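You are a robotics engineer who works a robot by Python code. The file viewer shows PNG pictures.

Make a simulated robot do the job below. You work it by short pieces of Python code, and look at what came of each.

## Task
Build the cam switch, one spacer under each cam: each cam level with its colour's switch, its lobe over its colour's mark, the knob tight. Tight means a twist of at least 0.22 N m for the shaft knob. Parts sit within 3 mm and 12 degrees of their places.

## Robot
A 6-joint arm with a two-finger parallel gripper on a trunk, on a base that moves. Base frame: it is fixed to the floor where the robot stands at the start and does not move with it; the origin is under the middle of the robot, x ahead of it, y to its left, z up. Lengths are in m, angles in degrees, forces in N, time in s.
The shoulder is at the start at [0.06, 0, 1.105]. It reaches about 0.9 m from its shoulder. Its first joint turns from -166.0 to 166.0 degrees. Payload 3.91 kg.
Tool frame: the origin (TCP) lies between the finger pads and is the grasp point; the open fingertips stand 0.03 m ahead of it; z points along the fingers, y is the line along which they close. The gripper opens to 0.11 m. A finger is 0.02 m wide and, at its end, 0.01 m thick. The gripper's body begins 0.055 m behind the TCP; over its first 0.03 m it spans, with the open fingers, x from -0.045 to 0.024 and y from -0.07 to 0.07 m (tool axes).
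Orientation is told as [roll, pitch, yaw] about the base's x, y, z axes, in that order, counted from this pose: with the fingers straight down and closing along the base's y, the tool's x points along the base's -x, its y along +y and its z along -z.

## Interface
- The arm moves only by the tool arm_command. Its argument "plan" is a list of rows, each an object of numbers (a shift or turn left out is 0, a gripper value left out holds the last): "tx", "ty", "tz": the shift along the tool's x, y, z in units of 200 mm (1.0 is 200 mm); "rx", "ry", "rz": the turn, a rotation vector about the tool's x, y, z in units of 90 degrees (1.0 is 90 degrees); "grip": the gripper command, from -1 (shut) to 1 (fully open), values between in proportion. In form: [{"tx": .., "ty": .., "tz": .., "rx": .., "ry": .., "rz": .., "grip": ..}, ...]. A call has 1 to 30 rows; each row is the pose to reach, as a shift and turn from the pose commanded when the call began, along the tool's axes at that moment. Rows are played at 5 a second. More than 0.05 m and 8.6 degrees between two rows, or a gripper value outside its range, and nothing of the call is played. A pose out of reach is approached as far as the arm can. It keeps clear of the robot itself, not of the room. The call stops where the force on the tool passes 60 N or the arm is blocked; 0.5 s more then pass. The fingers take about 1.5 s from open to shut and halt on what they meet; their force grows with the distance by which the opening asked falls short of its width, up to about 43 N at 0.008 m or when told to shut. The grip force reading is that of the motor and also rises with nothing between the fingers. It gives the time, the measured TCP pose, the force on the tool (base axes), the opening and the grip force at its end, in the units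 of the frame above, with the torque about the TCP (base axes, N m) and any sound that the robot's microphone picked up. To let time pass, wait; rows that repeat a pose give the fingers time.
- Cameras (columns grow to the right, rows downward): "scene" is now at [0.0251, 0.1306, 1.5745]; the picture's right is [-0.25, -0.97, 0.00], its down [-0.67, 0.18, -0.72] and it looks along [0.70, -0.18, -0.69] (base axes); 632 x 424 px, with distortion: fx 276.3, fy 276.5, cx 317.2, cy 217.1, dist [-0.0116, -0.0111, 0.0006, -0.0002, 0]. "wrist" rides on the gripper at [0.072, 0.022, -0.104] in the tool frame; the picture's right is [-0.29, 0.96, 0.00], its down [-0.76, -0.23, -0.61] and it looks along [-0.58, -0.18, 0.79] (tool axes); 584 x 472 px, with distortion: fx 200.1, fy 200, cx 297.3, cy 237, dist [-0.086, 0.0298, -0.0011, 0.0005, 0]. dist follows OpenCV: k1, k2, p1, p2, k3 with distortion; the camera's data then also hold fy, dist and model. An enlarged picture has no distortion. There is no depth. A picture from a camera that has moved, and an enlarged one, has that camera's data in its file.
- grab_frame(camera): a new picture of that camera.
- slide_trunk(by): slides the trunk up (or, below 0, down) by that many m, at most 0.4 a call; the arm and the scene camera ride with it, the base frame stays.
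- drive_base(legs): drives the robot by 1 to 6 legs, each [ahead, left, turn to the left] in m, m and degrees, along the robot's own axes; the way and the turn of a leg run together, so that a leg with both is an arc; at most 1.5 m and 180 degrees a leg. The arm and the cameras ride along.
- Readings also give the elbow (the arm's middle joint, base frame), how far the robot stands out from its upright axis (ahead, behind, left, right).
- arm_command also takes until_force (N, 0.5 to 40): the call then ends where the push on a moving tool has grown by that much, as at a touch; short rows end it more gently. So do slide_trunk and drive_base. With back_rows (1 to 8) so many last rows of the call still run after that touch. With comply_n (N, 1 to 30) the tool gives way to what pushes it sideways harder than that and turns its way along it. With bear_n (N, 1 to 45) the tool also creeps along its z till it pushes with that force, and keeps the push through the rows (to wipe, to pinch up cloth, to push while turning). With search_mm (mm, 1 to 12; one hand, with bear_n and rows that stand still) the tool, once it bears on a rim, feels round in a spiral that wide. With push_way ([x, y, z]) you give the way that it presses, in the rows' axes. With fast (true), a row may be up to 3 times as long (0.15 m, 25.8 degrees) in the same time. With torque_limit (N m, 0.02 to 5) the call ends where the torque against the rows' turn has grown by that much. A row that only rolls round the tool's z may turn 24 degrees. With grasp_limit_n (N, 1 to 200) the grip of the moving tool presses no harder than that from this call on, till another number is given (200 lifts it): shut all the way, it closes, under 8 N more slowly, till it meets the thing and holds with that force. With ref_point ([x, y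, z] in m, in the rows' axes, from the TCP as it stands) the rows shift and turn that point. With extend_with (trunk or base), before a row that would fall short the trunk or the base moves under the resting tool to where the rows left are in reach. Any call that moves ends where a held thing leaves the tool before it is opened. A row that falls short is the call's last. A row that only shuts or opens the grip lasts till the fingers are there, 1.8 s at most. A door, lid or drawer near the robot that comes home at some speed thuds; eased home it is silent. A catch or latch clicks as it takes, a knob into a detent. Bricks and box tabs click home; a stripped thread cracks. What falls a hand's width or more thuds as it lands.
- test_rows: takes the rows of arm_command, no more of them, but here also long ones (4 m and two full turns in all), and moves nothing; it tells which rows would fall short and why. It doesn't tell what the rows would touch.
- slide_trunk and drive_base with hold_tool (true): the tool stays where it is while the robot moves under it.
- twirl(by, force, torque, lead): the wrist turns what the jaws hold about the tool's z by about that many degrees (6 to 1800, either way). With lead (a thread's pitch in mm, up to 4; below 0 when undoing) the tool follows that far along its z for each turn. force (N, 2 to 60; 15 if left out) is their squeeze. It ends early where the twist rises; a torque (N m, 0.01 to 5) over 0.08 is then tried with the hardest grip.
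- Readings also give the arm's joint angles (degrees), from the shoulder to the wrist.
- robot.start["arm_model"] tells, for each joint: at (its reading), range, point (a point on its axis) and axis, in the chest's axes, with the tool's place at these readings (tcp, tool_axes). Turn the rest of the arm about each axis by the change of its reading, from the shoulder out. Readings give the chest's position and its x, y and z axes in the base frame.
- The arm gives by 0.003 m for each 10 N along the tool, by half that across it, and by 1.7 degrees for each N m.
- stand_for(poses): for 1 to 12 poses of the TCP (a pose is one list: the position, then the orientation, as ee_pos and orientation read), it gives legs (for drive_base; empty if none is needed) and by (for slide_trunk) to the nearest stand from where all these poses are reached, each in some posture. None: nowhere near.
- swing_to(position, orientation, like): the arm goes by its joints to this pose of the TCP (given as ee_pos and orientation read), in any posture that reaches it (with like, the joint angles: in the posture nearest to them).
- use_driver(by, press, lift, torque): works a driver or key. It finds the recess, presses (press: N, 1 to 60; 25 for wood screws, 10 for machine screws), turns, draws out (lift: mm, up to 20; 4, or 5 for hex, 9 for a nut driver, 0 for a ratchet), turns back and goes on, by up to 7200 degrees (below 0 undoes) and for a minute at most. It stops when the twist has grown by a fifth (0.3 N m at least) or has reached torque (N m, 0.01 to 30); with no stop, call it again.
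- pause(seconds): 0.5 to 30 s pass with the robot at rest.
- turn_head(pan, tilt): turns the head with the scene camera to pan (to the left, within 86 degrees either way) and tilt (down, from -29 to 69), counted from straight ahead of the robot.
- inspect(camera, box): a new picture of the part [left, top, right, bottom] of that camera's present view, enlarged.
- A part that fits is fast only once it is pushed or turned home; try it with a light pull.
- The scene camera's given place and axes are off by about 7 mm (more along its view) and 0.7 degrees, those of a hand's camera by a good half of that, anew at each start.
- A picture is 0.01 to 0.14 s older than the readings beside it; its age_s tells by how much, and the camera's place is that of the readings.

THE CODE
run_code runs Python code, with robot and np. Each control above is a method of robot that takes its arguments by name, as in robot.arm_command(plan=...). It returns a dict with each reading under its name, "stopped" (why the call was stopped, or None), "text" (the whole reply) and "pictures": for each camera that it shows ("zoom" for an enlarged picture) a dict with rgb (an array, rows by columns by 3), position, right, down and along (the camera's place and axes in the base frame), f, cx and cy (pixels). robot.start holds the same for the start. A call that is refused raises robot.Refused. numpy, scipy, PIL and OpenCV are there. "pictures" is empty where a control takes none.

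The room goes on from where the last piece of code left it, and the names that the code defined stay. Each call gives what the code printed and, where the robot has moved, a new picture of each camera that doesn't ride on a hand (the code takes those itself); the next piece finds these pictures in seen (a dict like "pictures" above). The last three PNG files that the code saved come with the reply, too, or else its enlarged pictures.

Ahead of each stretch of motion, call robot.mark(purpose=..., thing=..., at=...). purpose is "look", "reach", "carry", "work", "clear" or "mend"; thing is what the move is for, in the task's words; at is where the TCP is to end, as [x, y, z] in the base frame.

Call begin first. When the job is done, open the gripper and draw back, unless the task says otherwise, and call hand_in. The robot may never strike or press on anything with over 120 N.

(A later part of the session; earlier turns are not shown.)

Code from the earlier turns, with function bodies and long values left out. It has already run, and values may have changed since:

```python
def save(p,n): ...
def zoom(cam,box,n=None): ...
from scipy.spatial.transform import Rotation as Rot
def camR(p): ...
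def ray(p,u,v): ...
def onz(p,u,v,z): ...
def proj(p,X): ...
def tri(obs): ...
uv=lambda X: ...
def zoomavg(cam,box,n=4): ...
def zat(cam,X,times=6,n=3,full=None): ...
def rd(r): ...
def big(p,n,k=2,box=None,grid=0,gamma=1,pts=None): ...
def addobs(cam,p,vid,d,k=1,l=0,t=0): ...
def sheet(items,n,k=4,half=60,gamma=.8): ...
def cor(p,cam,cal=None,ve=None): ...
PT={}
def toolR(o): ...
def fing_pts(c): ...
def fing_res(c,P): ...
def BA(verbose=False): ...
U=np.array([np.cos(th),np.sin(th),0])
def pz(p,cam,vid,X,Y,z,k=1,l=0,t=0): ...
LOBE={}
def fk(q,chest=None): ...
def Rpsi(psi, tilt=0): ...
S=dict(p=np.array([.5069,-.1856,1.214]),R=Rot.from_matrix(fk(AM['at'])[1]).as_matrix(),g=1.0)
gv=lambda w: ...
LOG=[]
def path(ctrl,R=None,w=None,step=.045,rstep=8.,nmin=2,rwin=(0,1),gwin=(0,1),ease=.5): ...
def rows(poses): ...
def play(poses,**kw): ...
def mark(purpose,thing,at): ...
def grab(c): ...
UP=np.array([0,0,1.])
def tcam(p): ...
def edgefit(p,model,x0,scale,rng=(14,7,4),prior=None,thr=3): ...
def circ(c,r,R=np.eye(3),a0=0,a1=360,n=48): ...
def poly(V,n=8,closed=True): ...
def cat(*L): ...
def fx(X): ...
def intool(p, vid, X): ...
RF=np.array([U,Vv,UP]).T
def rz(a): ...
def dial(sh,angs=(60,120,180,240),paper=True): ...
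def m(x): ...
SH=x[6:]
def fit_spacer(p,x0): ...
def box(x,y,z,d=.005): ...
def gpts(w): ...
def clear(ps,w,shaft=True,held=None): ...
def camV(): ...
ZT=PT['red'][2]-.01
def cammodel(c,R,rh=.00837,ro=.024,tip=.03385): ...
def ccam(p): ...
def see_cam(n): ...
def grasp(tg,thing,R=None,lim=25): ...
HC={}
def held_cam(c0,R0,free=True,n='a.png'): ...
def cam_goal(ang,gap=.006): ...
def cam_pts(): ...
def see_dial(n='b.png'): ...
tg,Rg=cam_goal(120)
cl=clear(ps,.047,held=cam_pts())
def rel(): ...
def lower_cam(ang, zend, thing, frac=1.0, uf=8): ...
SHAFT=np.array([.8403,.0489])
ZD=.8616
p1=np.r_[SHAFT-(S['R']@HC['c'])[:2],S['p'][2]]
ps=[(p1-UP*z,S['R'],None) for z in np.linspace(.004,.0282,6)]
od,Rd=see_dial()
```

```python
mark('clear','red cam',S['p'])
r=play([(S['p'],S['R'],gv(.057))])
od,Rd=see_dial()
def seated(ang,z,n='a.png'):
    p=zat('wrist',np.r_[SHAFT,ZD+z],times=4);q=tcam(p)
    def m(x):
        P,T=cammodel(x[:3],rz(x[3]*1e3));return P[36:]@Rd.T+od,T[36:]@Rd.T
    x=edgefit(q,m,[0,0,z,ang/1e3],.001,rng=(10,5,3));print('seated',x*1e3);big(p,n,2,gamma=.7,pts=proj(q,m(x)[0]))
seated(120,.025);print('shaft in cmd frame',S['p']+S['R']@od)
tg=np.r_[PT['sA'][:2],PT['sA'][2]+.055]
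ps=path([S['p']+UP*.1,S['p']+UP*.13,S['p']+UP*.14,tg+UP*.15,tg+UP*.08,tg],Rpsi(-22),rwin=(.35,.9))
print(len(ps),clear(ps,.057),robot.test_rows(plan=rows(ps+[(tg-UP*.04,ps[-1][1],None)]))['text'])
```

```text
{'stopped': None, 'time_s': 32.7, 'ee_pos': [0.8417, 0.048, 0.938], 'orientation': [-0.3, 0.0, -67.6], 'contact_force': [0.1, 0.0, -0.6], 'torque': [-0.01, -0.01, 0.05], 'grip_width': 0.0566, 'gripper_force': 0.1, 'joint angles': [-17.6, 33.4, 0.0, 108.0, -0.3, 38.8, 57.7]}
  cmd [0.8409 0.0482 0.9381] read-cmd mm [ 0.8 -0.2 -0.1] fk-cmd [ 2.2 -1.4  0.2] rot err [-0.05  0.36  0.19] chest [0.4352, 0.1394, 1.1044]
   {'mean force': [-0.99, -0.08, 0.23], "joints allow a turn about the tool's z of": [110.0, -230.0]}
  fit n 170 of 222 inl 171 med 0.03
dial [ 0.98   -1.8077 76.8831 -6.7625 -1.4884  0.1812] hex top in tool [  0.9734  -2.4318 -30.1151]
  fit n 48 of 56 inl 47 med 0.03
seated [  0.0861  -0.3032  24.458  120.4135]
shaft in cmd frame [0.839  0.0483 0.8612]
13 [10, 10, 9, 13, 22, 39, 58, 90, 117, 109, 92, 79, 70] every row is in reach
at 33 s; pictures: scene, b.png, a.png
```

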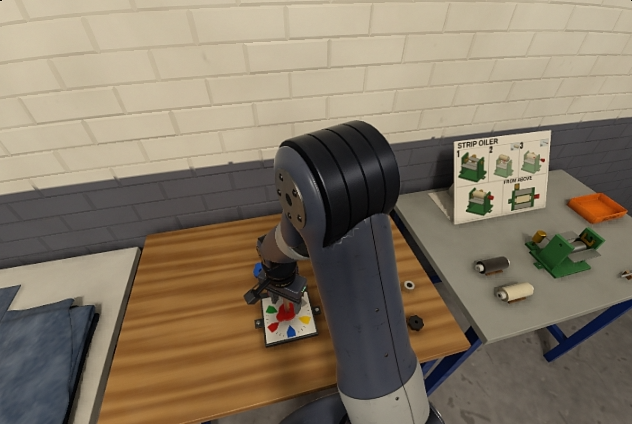

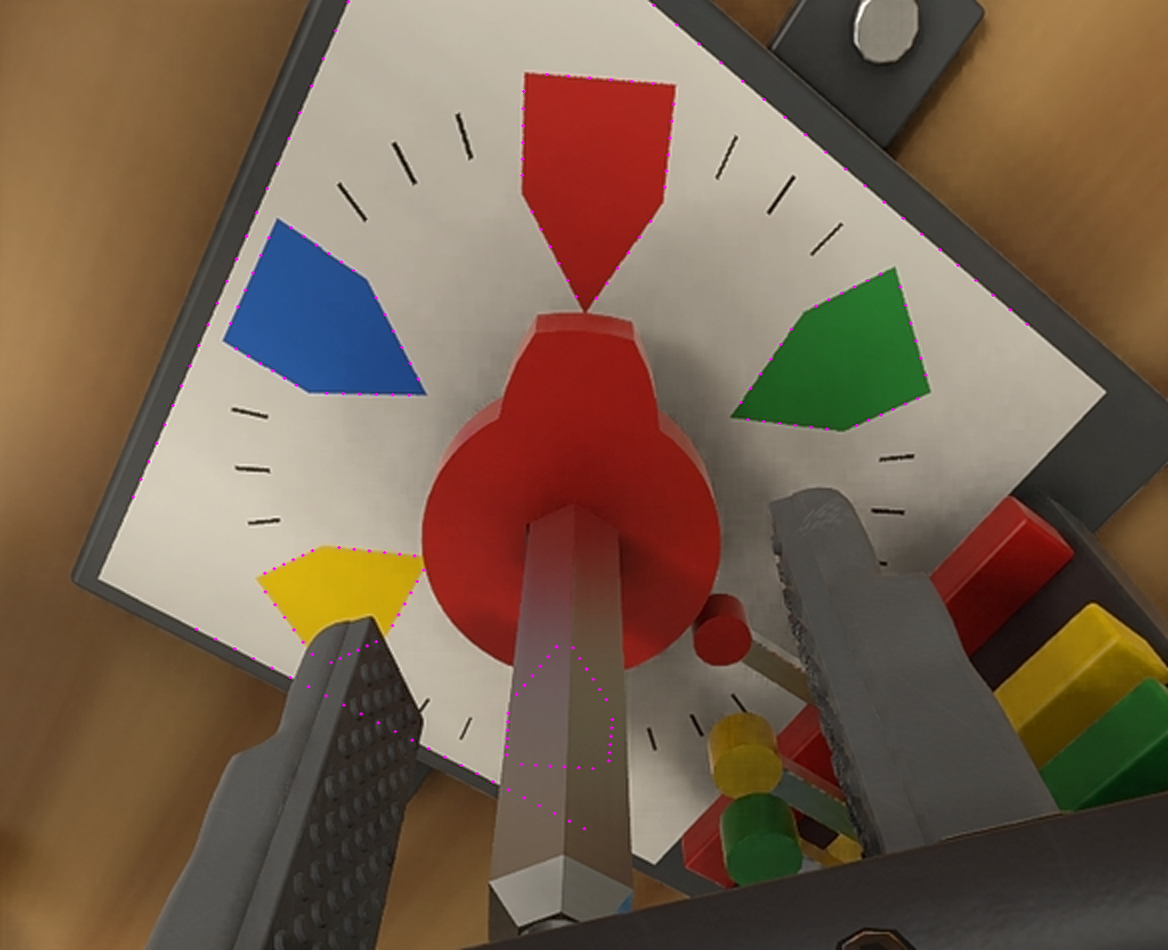

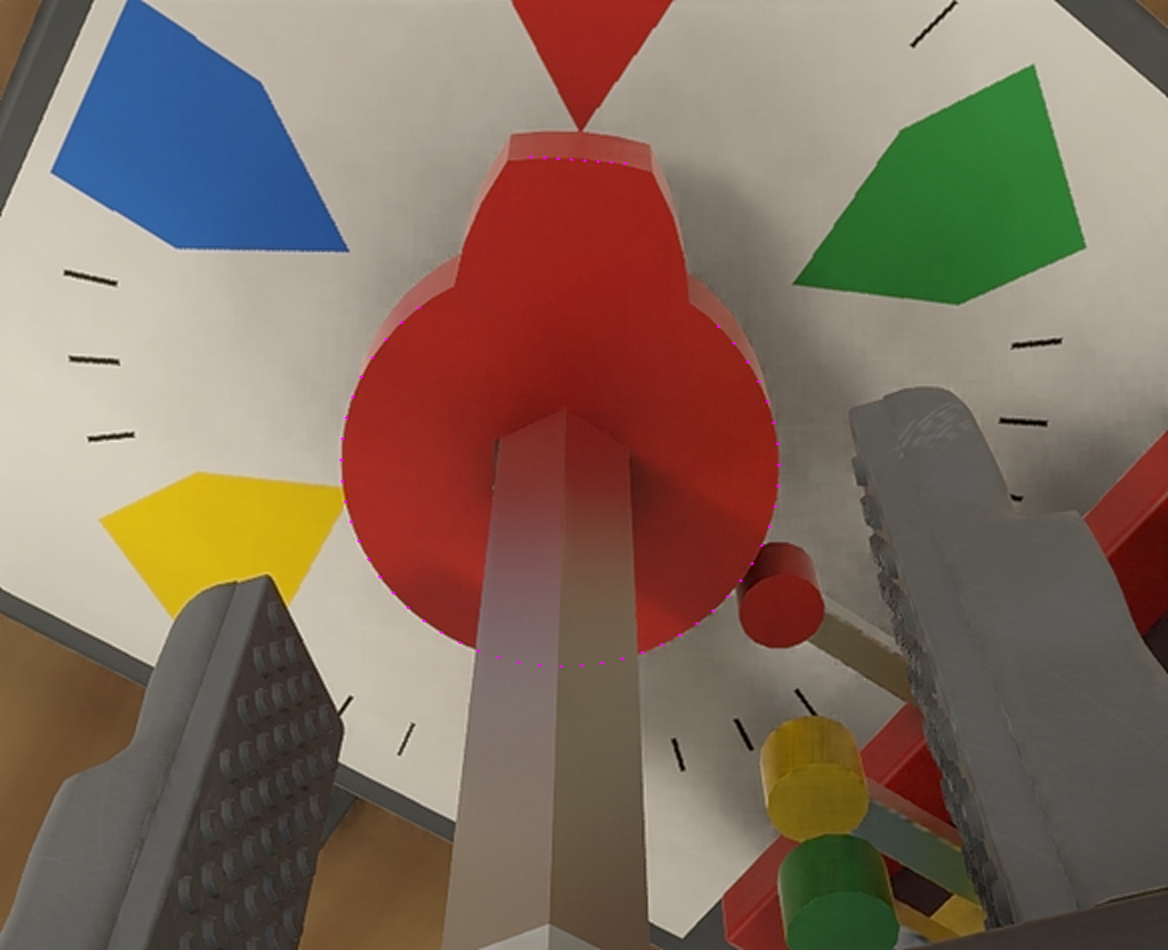

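```python
p=zat('wrist',np.r_[SHAFT,ZD+.025],times=4,n=1);q=tcam(p)
for n,(X,Y) in dict(red=(781,611),yellow=(817,804),green=(843,918)).items():
    o,d=ray(q,(X+.5)/2-.5,(Y+.5)/2-.5);o=Rd.T@(o-od);d=Rd.T@d;print(n,'roller top',(o+d*(fx(PT['roll'])[0]-o[0])/d[0])*1e3)
print(fx(PT['roll']),PT['pb'][2])
mark('reach','spacer for the yellow cam',tg)
r=play(ps)
def see_spacer(n,h):
    p=ccam(zat('wrist',PT[n],times=5));a=np.degrees(np.arctan2(*(p['position']-PT[n])[[1,0]]))
    m1=lambda x:cat(circ(np.r_[x[:2],PT[n][2]],.0085),circ(np.r_[x[:2],PT[n][2]],.015))
    x=edgefit(p,m1,PT[n][:2],.001,rng=(18,10))
    m=lambda x:cat(circ(x[:3],.0085),circ(x[:3],.015),circ(x[:3]-UP*x[3],.015,a0=a-50,a1=a+50,n=20))
    x=edgefit(p,m,[*x,PT[n][2],h],.001,rng=(8,4,3),thr=1.5);print(n,x*1e3,'vs',PT[n]*1e3)
    big(p,'c.png',2,pts=proj(p,m(x)[0]));return x
x=see_spacer('sA',.027)
w7=grab('wrist');big(w7,'a.png',2);K7=ccam(zat('wrist',PT['knob']-UP*.01,times=4,full=w7));big(K7,'b.png',2,gamma=.5);
```

```text
red roller top [31.4959 -0.5895 22.0958]
yellow roller top [31.4959 -0.6156 59.6996]
green roller top [31.4959 -0.0638 77.2007]
[0.0315 0.0001 0.9713] 0.8617641067252658
{'stopped': None, 'time_s': 35.7, 'ee_pos': [0.6771, -0.0831, 0.9297], 'orientation': [-0.3, 0.3, -50.8], 'contact_force': [0.5, 0.2, -0.3], 'torque': [-0.03, 0.05, 0.01], 'grip_width': 0.0566, 'gripper_force': 0.1, 'joint angles': [17.7, 26.8, 0.0, 124.2, -0.5, 29.2, 5.7]}
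  cmd [ 0.6762 -0.0841  0.9296] read-cmd mm [0.9 1.  0.1] fk-cmd [ 2.5 -0.6 -0.2] rot err [ 0.04  0.42 -0.04] chest [0.4348, 0.1389, 1.1044]
   {"joints allow a turn about the tool's z of": [160.0, -170.0]}
  fit n 96 of 96 inl 96 med 0.19
  fit n 116 of 116 inl 116 med 0.25
sA [674.5247 -85.292  873.9592  26.8431] vs [676.1944 -84.0879 874.5859]
at 36 s; pictures: scene, c.png, a.png, b.png
```

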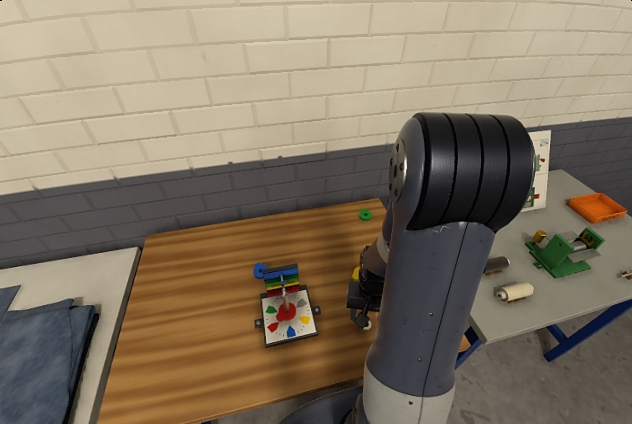

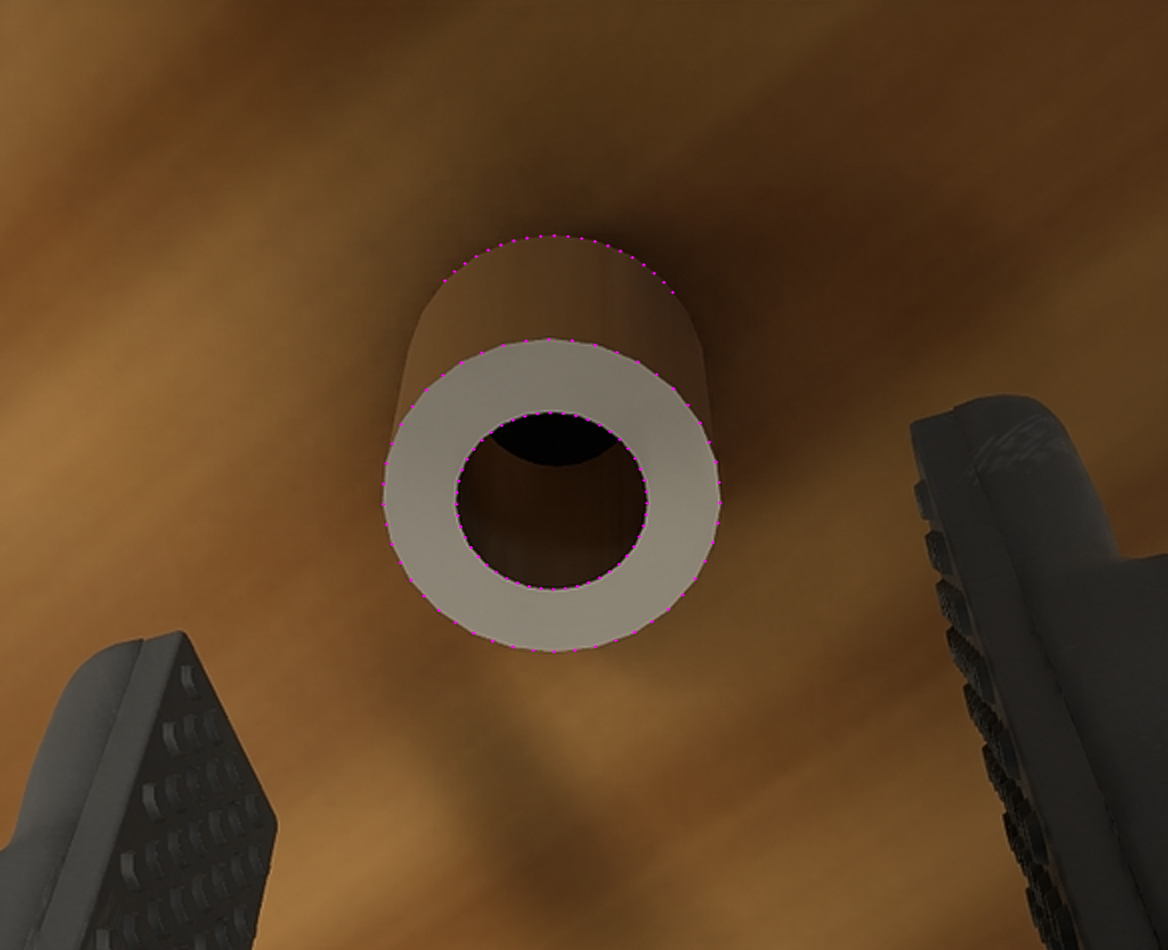

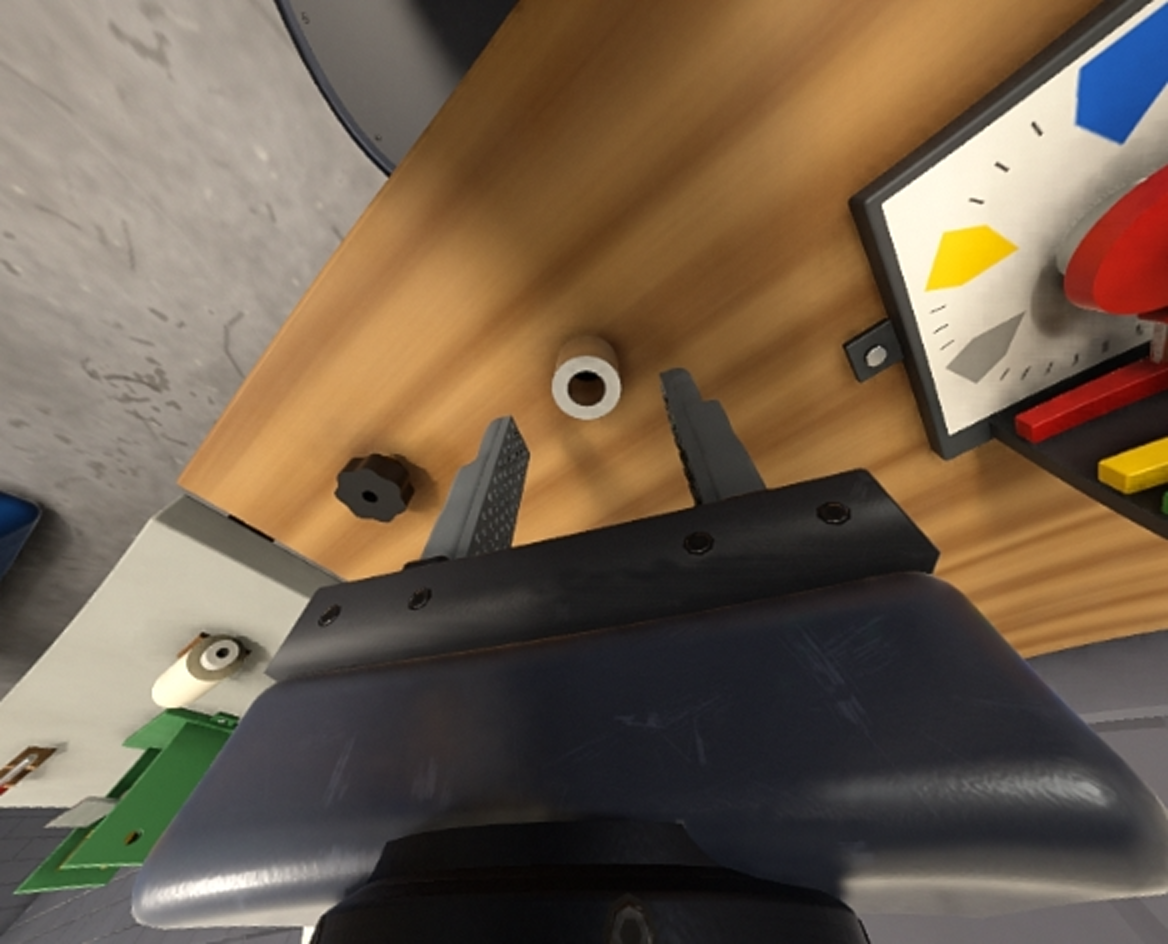

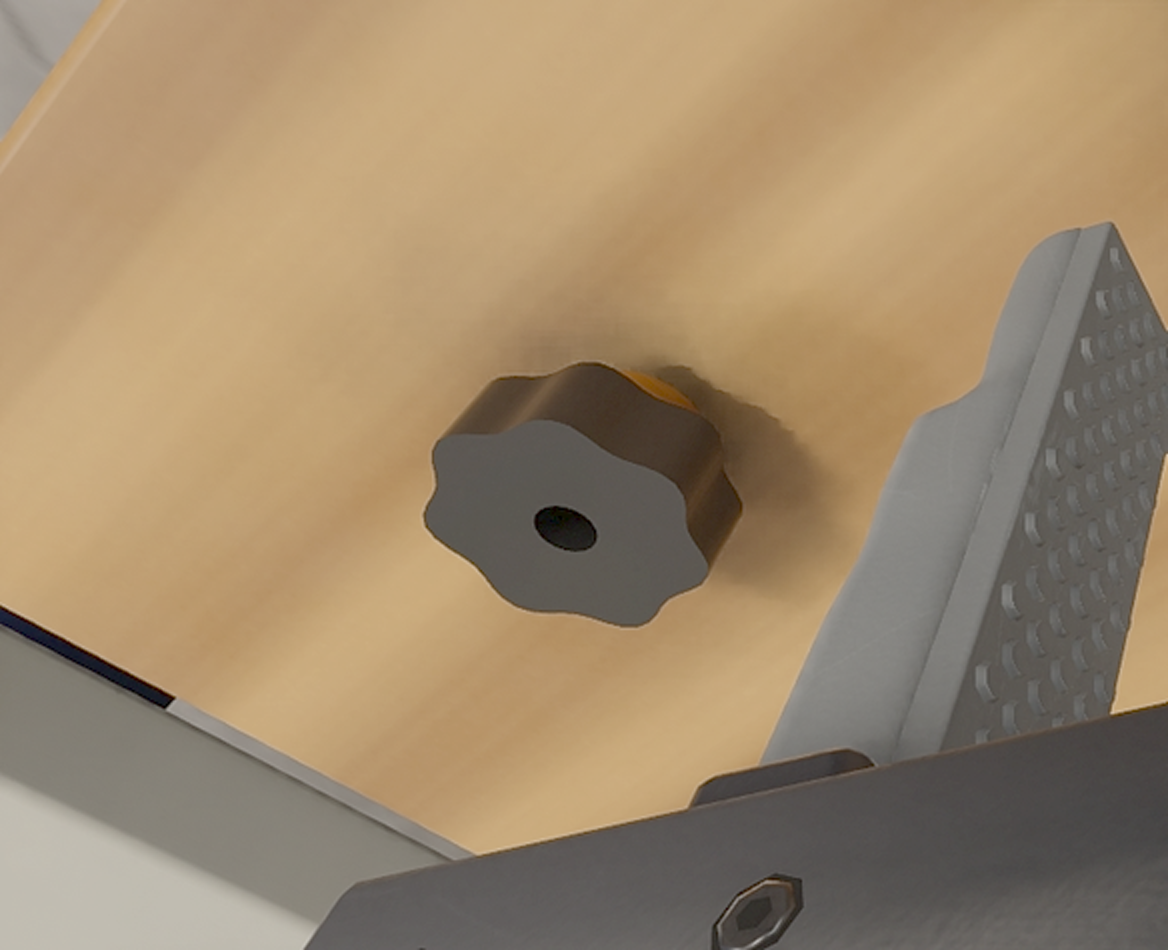

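```python
ct=S['R'].T@(x[:3]-S['p'])
S['R']=Rot.from_euler('y',.3,degrees=True).as_matrix()@S['R'];S['p']+=[.0015,.0005,0]
cp=S['p']+S['R']@ct;print(cp)
r=grasp(cp+UP*.0195,'spacer for the yellow cam',Rpsi(-22))
def held_spacer(x0):
    p=zoomavg('wrist',[237,160,354,254],3);x,P=fit_spacer(p,x0);big(p,'a.png',2,gamma=.7,pts=proj(tcam(p),P));return x
xs=held_spacer([*(S['R'].T@(cp-S['p'])),.027])
assert .025<r['grip_width']<.031 and abs(xs[0])<.004
def spacer_goal(xs,psi,gap=.006):
    Rg=Rpsi(psi);return np.r_[SHAFT,ZD+.127+gap+xs[3]]-Rg@xs[:3],Rg
def sp_pts(xs): return np.vstack([circ(xs[:3],.015)[0],circ(xs[:3]+[0,0,xs[3]],.015)[0]])
tg,Rg=spacer_goal(xs,-22)
ps=path([S['p']+UP*.2,tg+UP*.06,tg],Rg)
cl=clear(ps,.028,held=sp_pts(xs));print(len(ps),cl);assert min(cl[:-2])>14
mark('carry','spacer for the yellow cam',tg)
r=play(ps)
xs=held_spacer(xs);od,Rd=see_dial();print('spacer in fixture',Rd.T@(xs[:3]+[0,0,xs[3]]-od)*1e3,Rd[:,2])
```

```text
[ 0.6757 -0.0848  0.874 ]
{'stopped': None, 'time_s': 37.8, 'ee_pos': [0.6745, -0.0854, 0.8958], 'orientation': [0.2, -0.1, -50.8], 'contact_force': [-0.3, 0.2, -0.4], 'torque': [0.03, -0.03, 0.04], 'grip_width': 0.0279, 'gripper_force': 22.6, 'joint angles': [18.8, 33.7, 0.0, 125.0, 0.6, 21.1, 3.6]}
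  cmd [ 0.6757 -0.0848  0.8935] read-cmd mm [-1.2 -0.6  2.3] fk-cmd [-0.7 -1.3  1.4] rot err [ 0.05 -0.22 -0.04] chest [0.4347, 0.139, 1.1044]
   {"joints allow a turn about the tool's z of": [170.0, -170.0]}
  fit n 119 of 128 inl 115 med 0.25
spacer [-0.8562 -0.3582 20.5301 27.1221]
12 [74, 77, 83, 94, 107, 112, 86, 60, 40, 30, 18, 6]
{'stopped': None, 'time_s': 40.6, 'ee_pos': [0.8386, 0.0507, 1.0426], 'orientation': [0.1, -0.1, -50.8], 'contact_force': [0.4, -0.4, -0.8], 'torque': [-0.01, 0.0, 0.02], 'grip_width': 0.0279, 'gripper_force': 22.6, 'joint angles': [-17.9, 19.5, 0.0, 104.2, 0.1, 56.1, 40.8]}
  cmd [0.84   0.0498 1.0423] read-cmd mm [-1.4  0.9  0.3] fk-cmd [-0.3  0.4 -1.3] rot err [-0.01 -0.14 -0.04] chest [0.4351, 0.1394, 1.1044]
   {"joints allow a turn about the tool's z of": [130.0, -210.0]}
  fit n 115 of 128 inl 110 med 0.25
spacer [-0.8158 -0.3267 20.3742 27.033 ]
  fit n 202 of 222 inl 205 med 0.01
dial [ -2.3417  -1.7184 179.445    1.1845  -0.1101  -3.0737] hex top in tool [-2.3298 -1.5917 72.4451]
spacer in fixture [ -0.9331   1.7144 132.0396] [ 0.0001  0.0012 -1.    ]
at 41 s; pictures: scene, a.png, b.png
```

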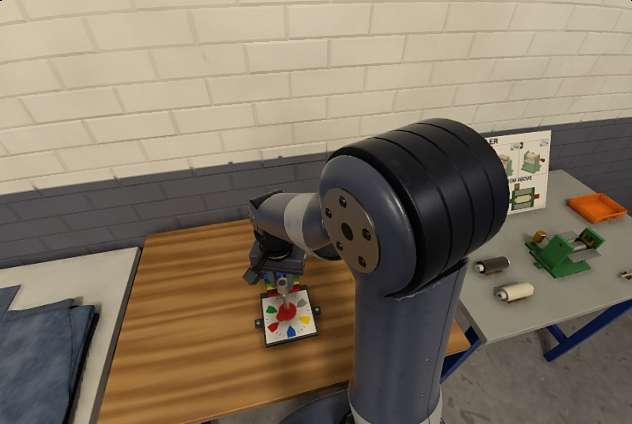

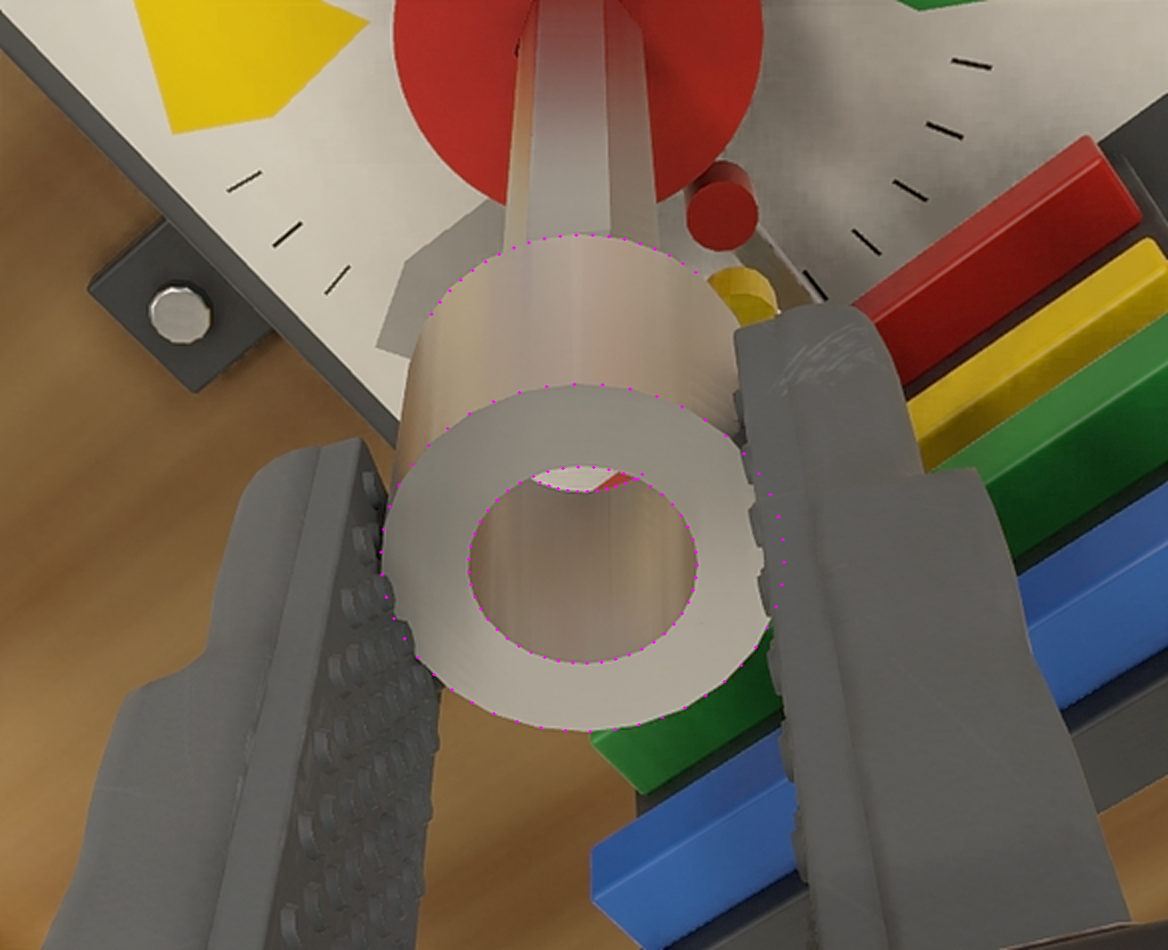

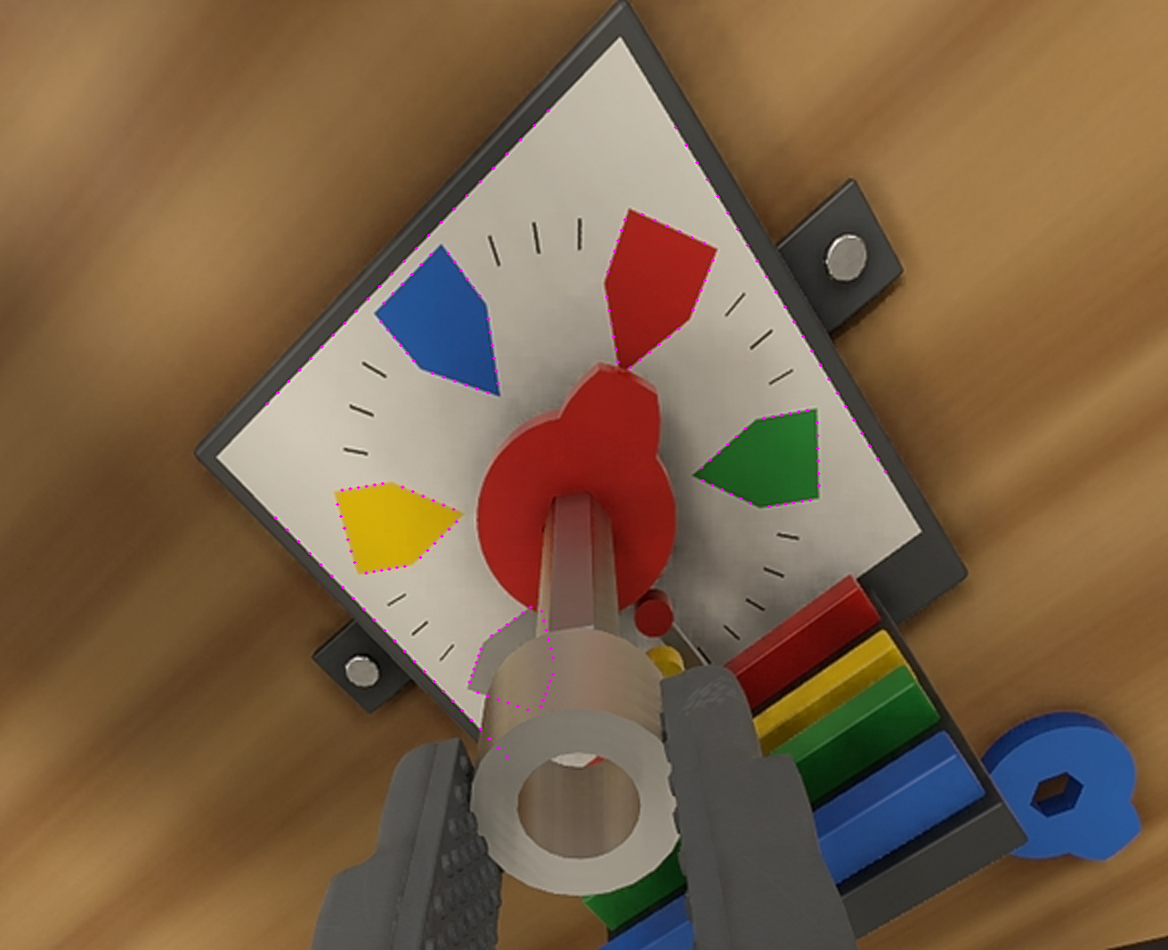

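```python
def after_stop(r,ps):
    if r['stopped']: S['p']=np.r_[ps[-1][0][:2],(r['ee_pos'][2]+LOG[-1][3][2])/2];S['R']=ps[-1][1].copy()
def lower_sp(zend,thing,frac=.6):
    c=Rd.T@(xs[:3]+[0,0,xs[3]]-od);p1=S['p']-frac*RF@np.r_[c[:2],0];D=c[2]-zend;n=int(np.ceil(D/.005))
    ps=[(p1-UP*z,S['R'],None) for z in np.linspace(D/n,D,n)];print('clear',min(clear(ps,.028,shaft=False)))
    mark('carry',thing,ps[-1][0]);r=play(ps,until_force=12);after_stop(r,ps);return r
r=lower_sp(.028,'spacer for the yellow cam')
od,Rd=see_dial();print('spacer in fixture',Rd.T@(xs[:3]+[0,0,xs[3]]-od)*1e3,Rd[:,2])
```

```text
clear 12
{'stopped': None, 'time_s': 45.2, 'ee_pos': [0.8396, 0.0477, 0.9394], 'orientation': [0.2, -0.2, -50.8], 'contact_force': [1.0, 0.8, -0.9], 'torque': [0.03, -0.02, 0.01], 'grip_width': 0.0279, 'gripper_force': 22.6, 'joint angles': [-17.5, 32.9, 0.0, 108.9, 0.2, 37.8, 40.3]}
  cmd [0.84   0.0486 0.9382] read-cmd mm [-0.4 -0.9  1.2] fk-cmd [ 0.7 -1.   0.2] rot err [-0.03 -0.28 -0.04] chest [0.4353, 0.1394, 1.1044]
   {"joints allow a turn about the tool's z of": [130.0, -210.0]}
  fit n 187 of 222 inl 188 med 0.07
dial [-0.2882 -0.0499 76.875   4.0016  0.9471 -2.6479] hex top in tool [ -0.389    0.3784 -30.124 ]
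spacer in fixture [ 0.3141 -0.554  29.467 ] [-0.0009  0.004  -1.    ]
at 45 s; pictures: scene, b.png
```

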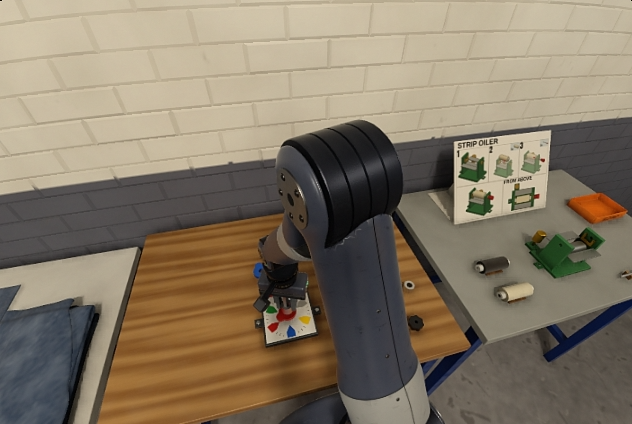

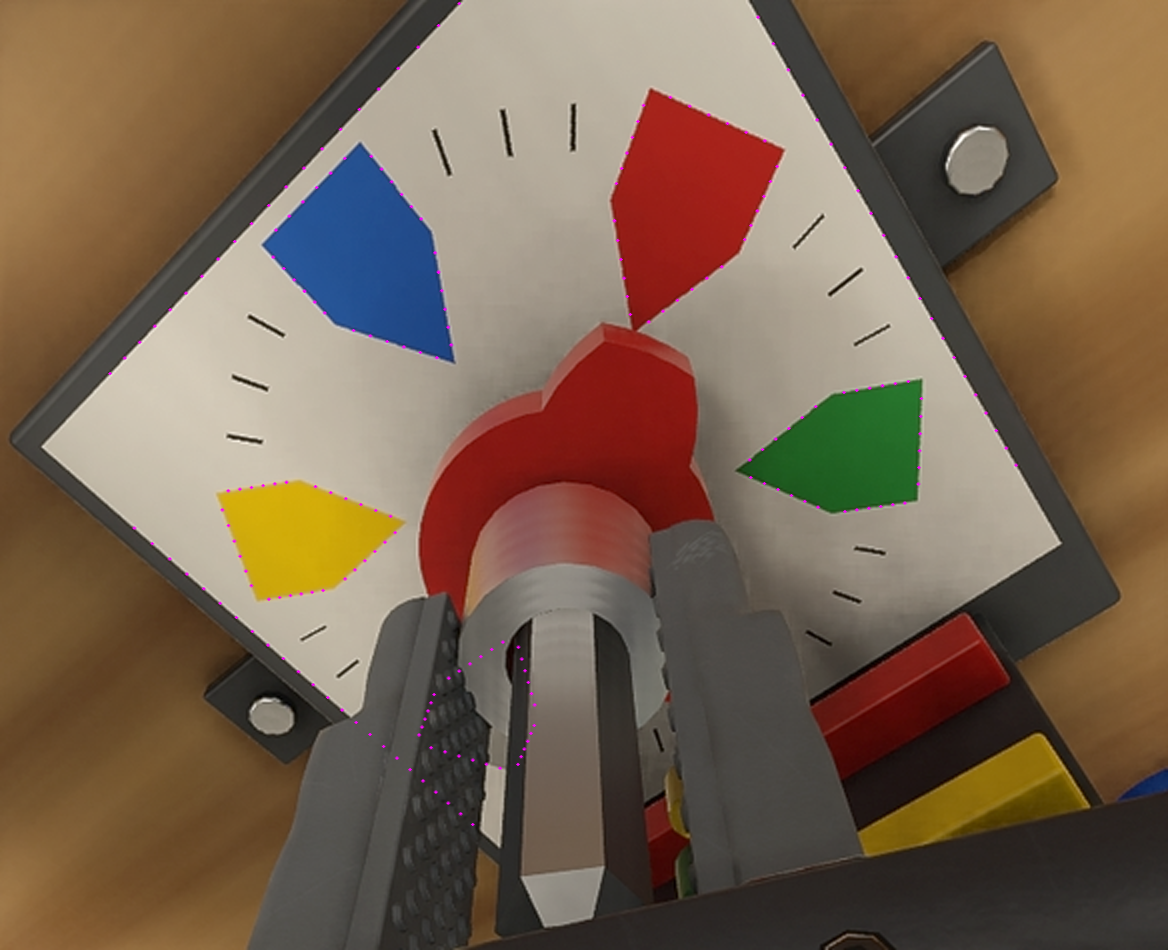

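```python
tg=np.r_[PT['yellow'][:2],ZT+.07]
ps=path([S['p']+UP*.1,S['p']+UP*.13,S['p']+UP*.15,tg+UP*.16,tg+UP*.08,tg],Rpsi(LOBE['yellow']-202),rwin=(.3,.92))
cl=clear(ps,.068);print(len(ps),cl,robot.test_rows(plan=rows(ps))['text']);assert min(cl[1:])>12
mark('clear','spacer for the yellow cam',S['p'])
r=play([(S['p'],S['R'],gv(.068))])
mark('reach','yellow cam',tg)
r=play(ps)
cp,lobe=see_cam('yellow');big(zat('scene',PT['top']-UP*.06),'b.png',2,gamma=.7);
```

```text
15 [11, 22, 22, 21, 21, 39, 53, 57, 82, 116, 122, 113, 104, 97, 91] every row is in reach
{'stopped': None, 'time_s': 46.2, 'ee_pos': [0.839, 0.0485, 0.9395], 'orientation': [0.2, -0.2, -50.8], 'contact_force': [0.0, 0.2, -0.2], 'torque': [-0.03, -0.01, -0.03], 'grip_width': 0.0681, 'gripper_force': 0.1, 'joint angles': [-17.5, 32.8, 0.0, 109.0, 0.1, 37.9, 40.4]}
  cmd [0.84   0.0486 0.9382] read-cmd mm [-1.  -0.1  1.3] fk-cmd [-0.4 -1.1  0.6] rot err [-0.03 -0.28 -0.04] chest [0.4351, 0.1394, 1.1044]
   {'mean force': [0.56, 0.02, -0.18], "joints allow a turn about the tool's z of": [130.0, -210.0]}
{'stopped': None, 'time_s': 50.0, 'ee_pos': [0.7949, -0.2091, 0.9172], 'orientation': [0.2, 0.3, -120.0], 'contact_force': [-0.3, -1.0, 0.3], 'torque': [-0.02, 0.06, 0.0], 'grip_width': 0.0681, 'gripper_force': 0.0, 'joint angles': [18.4, 44.3, 0.0, 91.8, 0.3, 43.8, 73.5]}
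  cmd [ 0.7982 -0.2095  0.9175] read-cmd mm [-3.3  0.4 -0.3] fk-cmd [-2.5  0.6  0.2] rot err [ 0.16 -0.32  0.04] chest [0.4346, 0.1394, 1.1045]
   {"joints allow a turn about the tool's z of": [100.0, -240.0]}
  fit n 92 of 92 inl 90 med 0.23
yellow [ 799.768  -211.3174  857.2008  110.5687] vs [ 798.2126 -209.5276  857.5273]
at 50 s; pictures: scene, c.png, b.png
```

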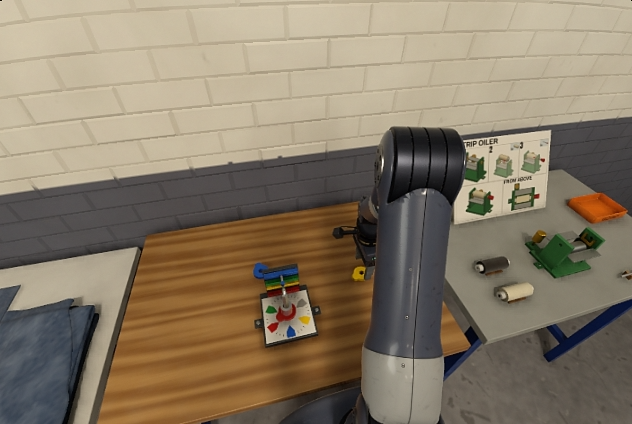

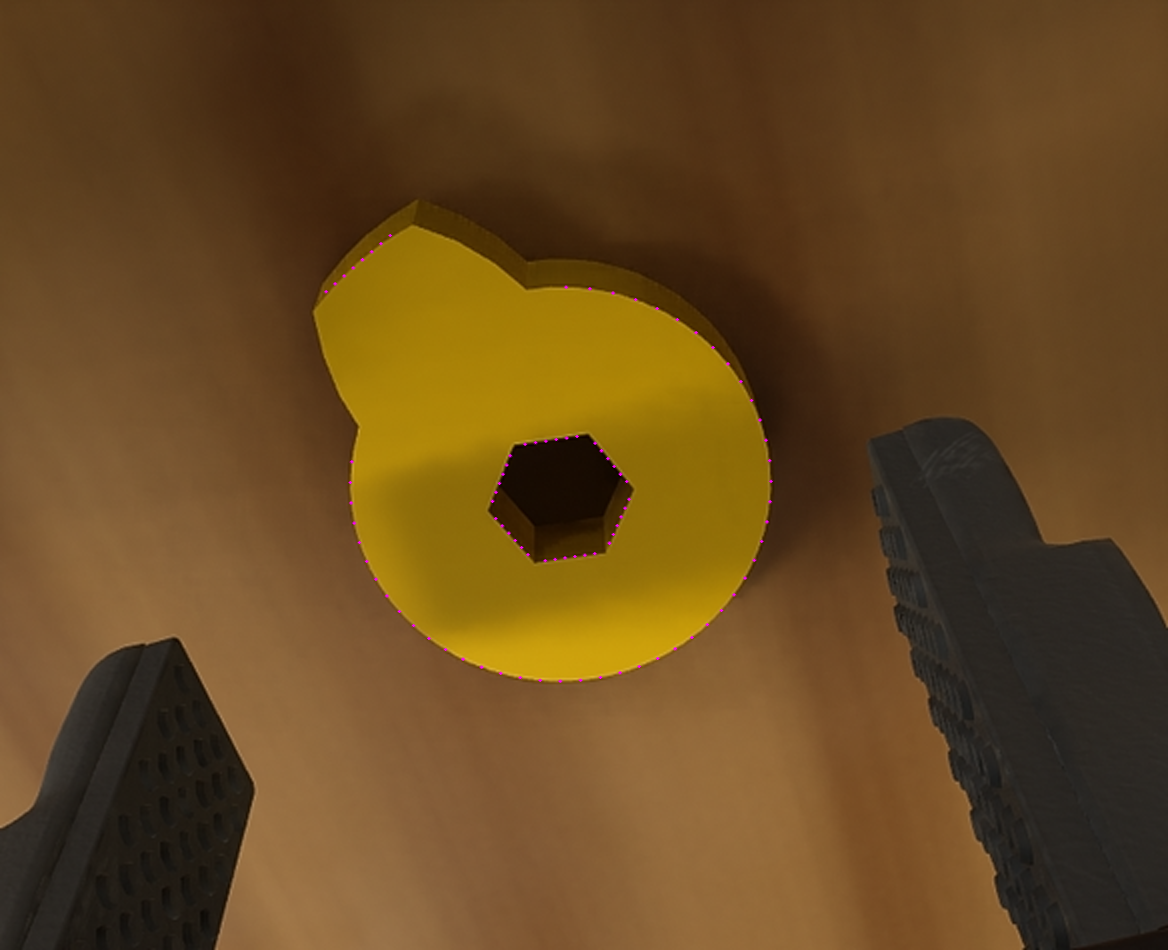

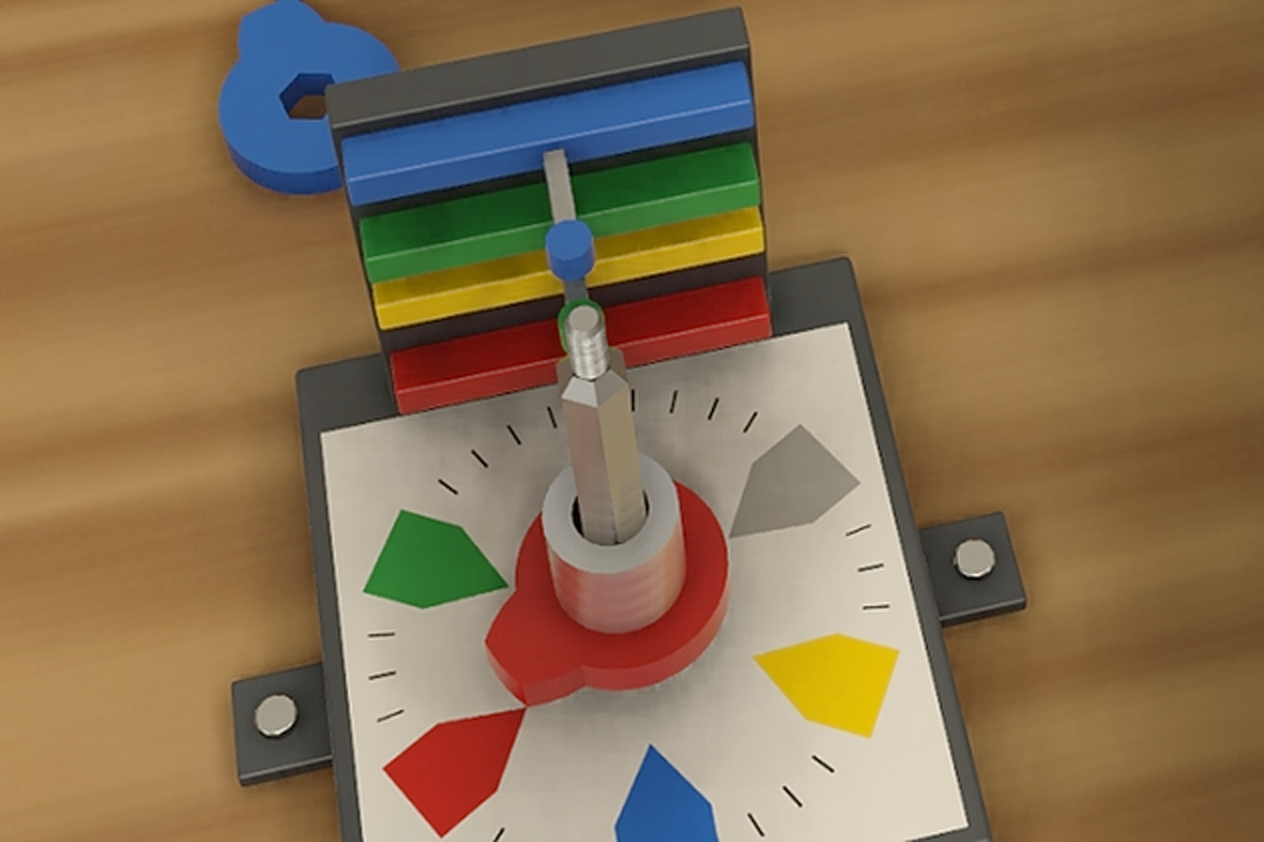

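```python
ct=S['R'].T@(cp-S['p']);S['R']=Rot.from_euler('y',-.22,degrees=True).as_matrix()@S['R'];cp=S['p']+S['R']@ct
g=np.r_[(cp[:2]+PT['yellow'][:2])/2,cp[2]+.0222]
r=grasp(g,'yellow cam',Rpsi(lobe-202))
held_cam(S['R'].T@(cp-S['p']),S['R'].T@RF@rz(lobe))
assert .044<r['grip_width']<.049 and abs(HC['c'][0])<.004
def cam_goal(ang,gap=.006):
    Rg=RF@rz(ang)@HC['R'].T;return np.r_[SHAFT,ZD+.127+gap+.01]-Rg@HC['c'],Rg
tg,Rg=cam_goal(240)
ps=path([S['p']+UP*.22,tg+UP*.07,tg],Rg,rwin=(.05,.96))
cl=clear(ps,.047,held=cam_pts());print(len(ps),cl);assert min(cl[:-3])>14
mark('carry','yellow cam',tg)
r=play(ps)
held_cam(HC['c'],HC['R']);od,Rd=see_dial();rel()
```

```text
{'stopped': None, 'time_s': 52.1, 'ee_pos': [0.7989, -0.2105, 0.8809], 'orientation': [0.0, -0.1, -120.3], 'contact_force': [-1.5, -0.1, 2.0], 'torque': [-0.01, 0.01, 0.0], 'grip_width': 0.0465, 'gripper_force': 24.1, 'joint angles': [18.1, 49.6, 0.0, 91.0, 0.0, 39.4, 74.5]}
  cmd [ 0.7991 -0.2104  0.8794] read-cmd mm [-0.2 -0.1  1.5] fk-cmd [-0.   0.3 -0.1] rot err [-0.09  0.05 -0.11] chest [0.4345, 0.1395, 1.1045]
   {"joints allow a turn about the tool's z of": [90.0, -240.0]}
  fit n 91 of 92 inl 86 med 0.24
  fit n 89 of 92 inl 85 med 0.25
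cam in tool [-0.489  -0.291  22.1337] normal [ 0.0019  0.0008 -1.    ] lobe -157.80119315696626
18 [87, 85, 83, 81, 87, 100, 119, 107, 86, 70, 62, 60, 50, 41, 34, 26, 15, 5]
{'stopped': None, 'time_s': 56.9, 'ee_pos': [0.8398, 0.0487, 1.0263], 'orientation': [0.0, 0.2, 9.2], 'contact_force': [0.2, -0.5, -0.8], 'torque': [0.0, 0.0, 0.0], 'grip_width': 0.0465, 'gripper_force': 24.1, 'joint angles': [-17.7, 21.6, 0.0, 104.7, -0.1, 53.8, -19.2]}
  cmd [0.8398 0.0491 1.0267] read-cmd mm [-0.  -0.4 -0.4] fk-cmd [ 1.3 -0.3  0.2] rot err [-0.06  0.08  0.16] chest [0.4349, 0.1401, 1.1057]
   {"joints allow a turn about the tool's z of": [190.0, -150.0]}
  fit n 90 of 92 inl 83 med 0.23
  fit n 87 of 92 inl 85 med 0.26
cam in tool [-0.5181 -0.3012 22.1784] normal [ 0.0029  0.003  -1.    ] lobe -157.7339297897869
  fit n 198 of 222 inl 201 med 0.01
dial [ -0.4738  -0.4172 164.3342   0.2965  -0.0026  -1.4497] hex top in tool [-0.2687 -0.3016 57.3345]
cam in fixture mm [  0.2736   0.1641 142.1556] lobe -120.01583908877971 normal [-0.002   0.0009  1.    ]
at 57 s; pictures: scene, a.png, b.png
```

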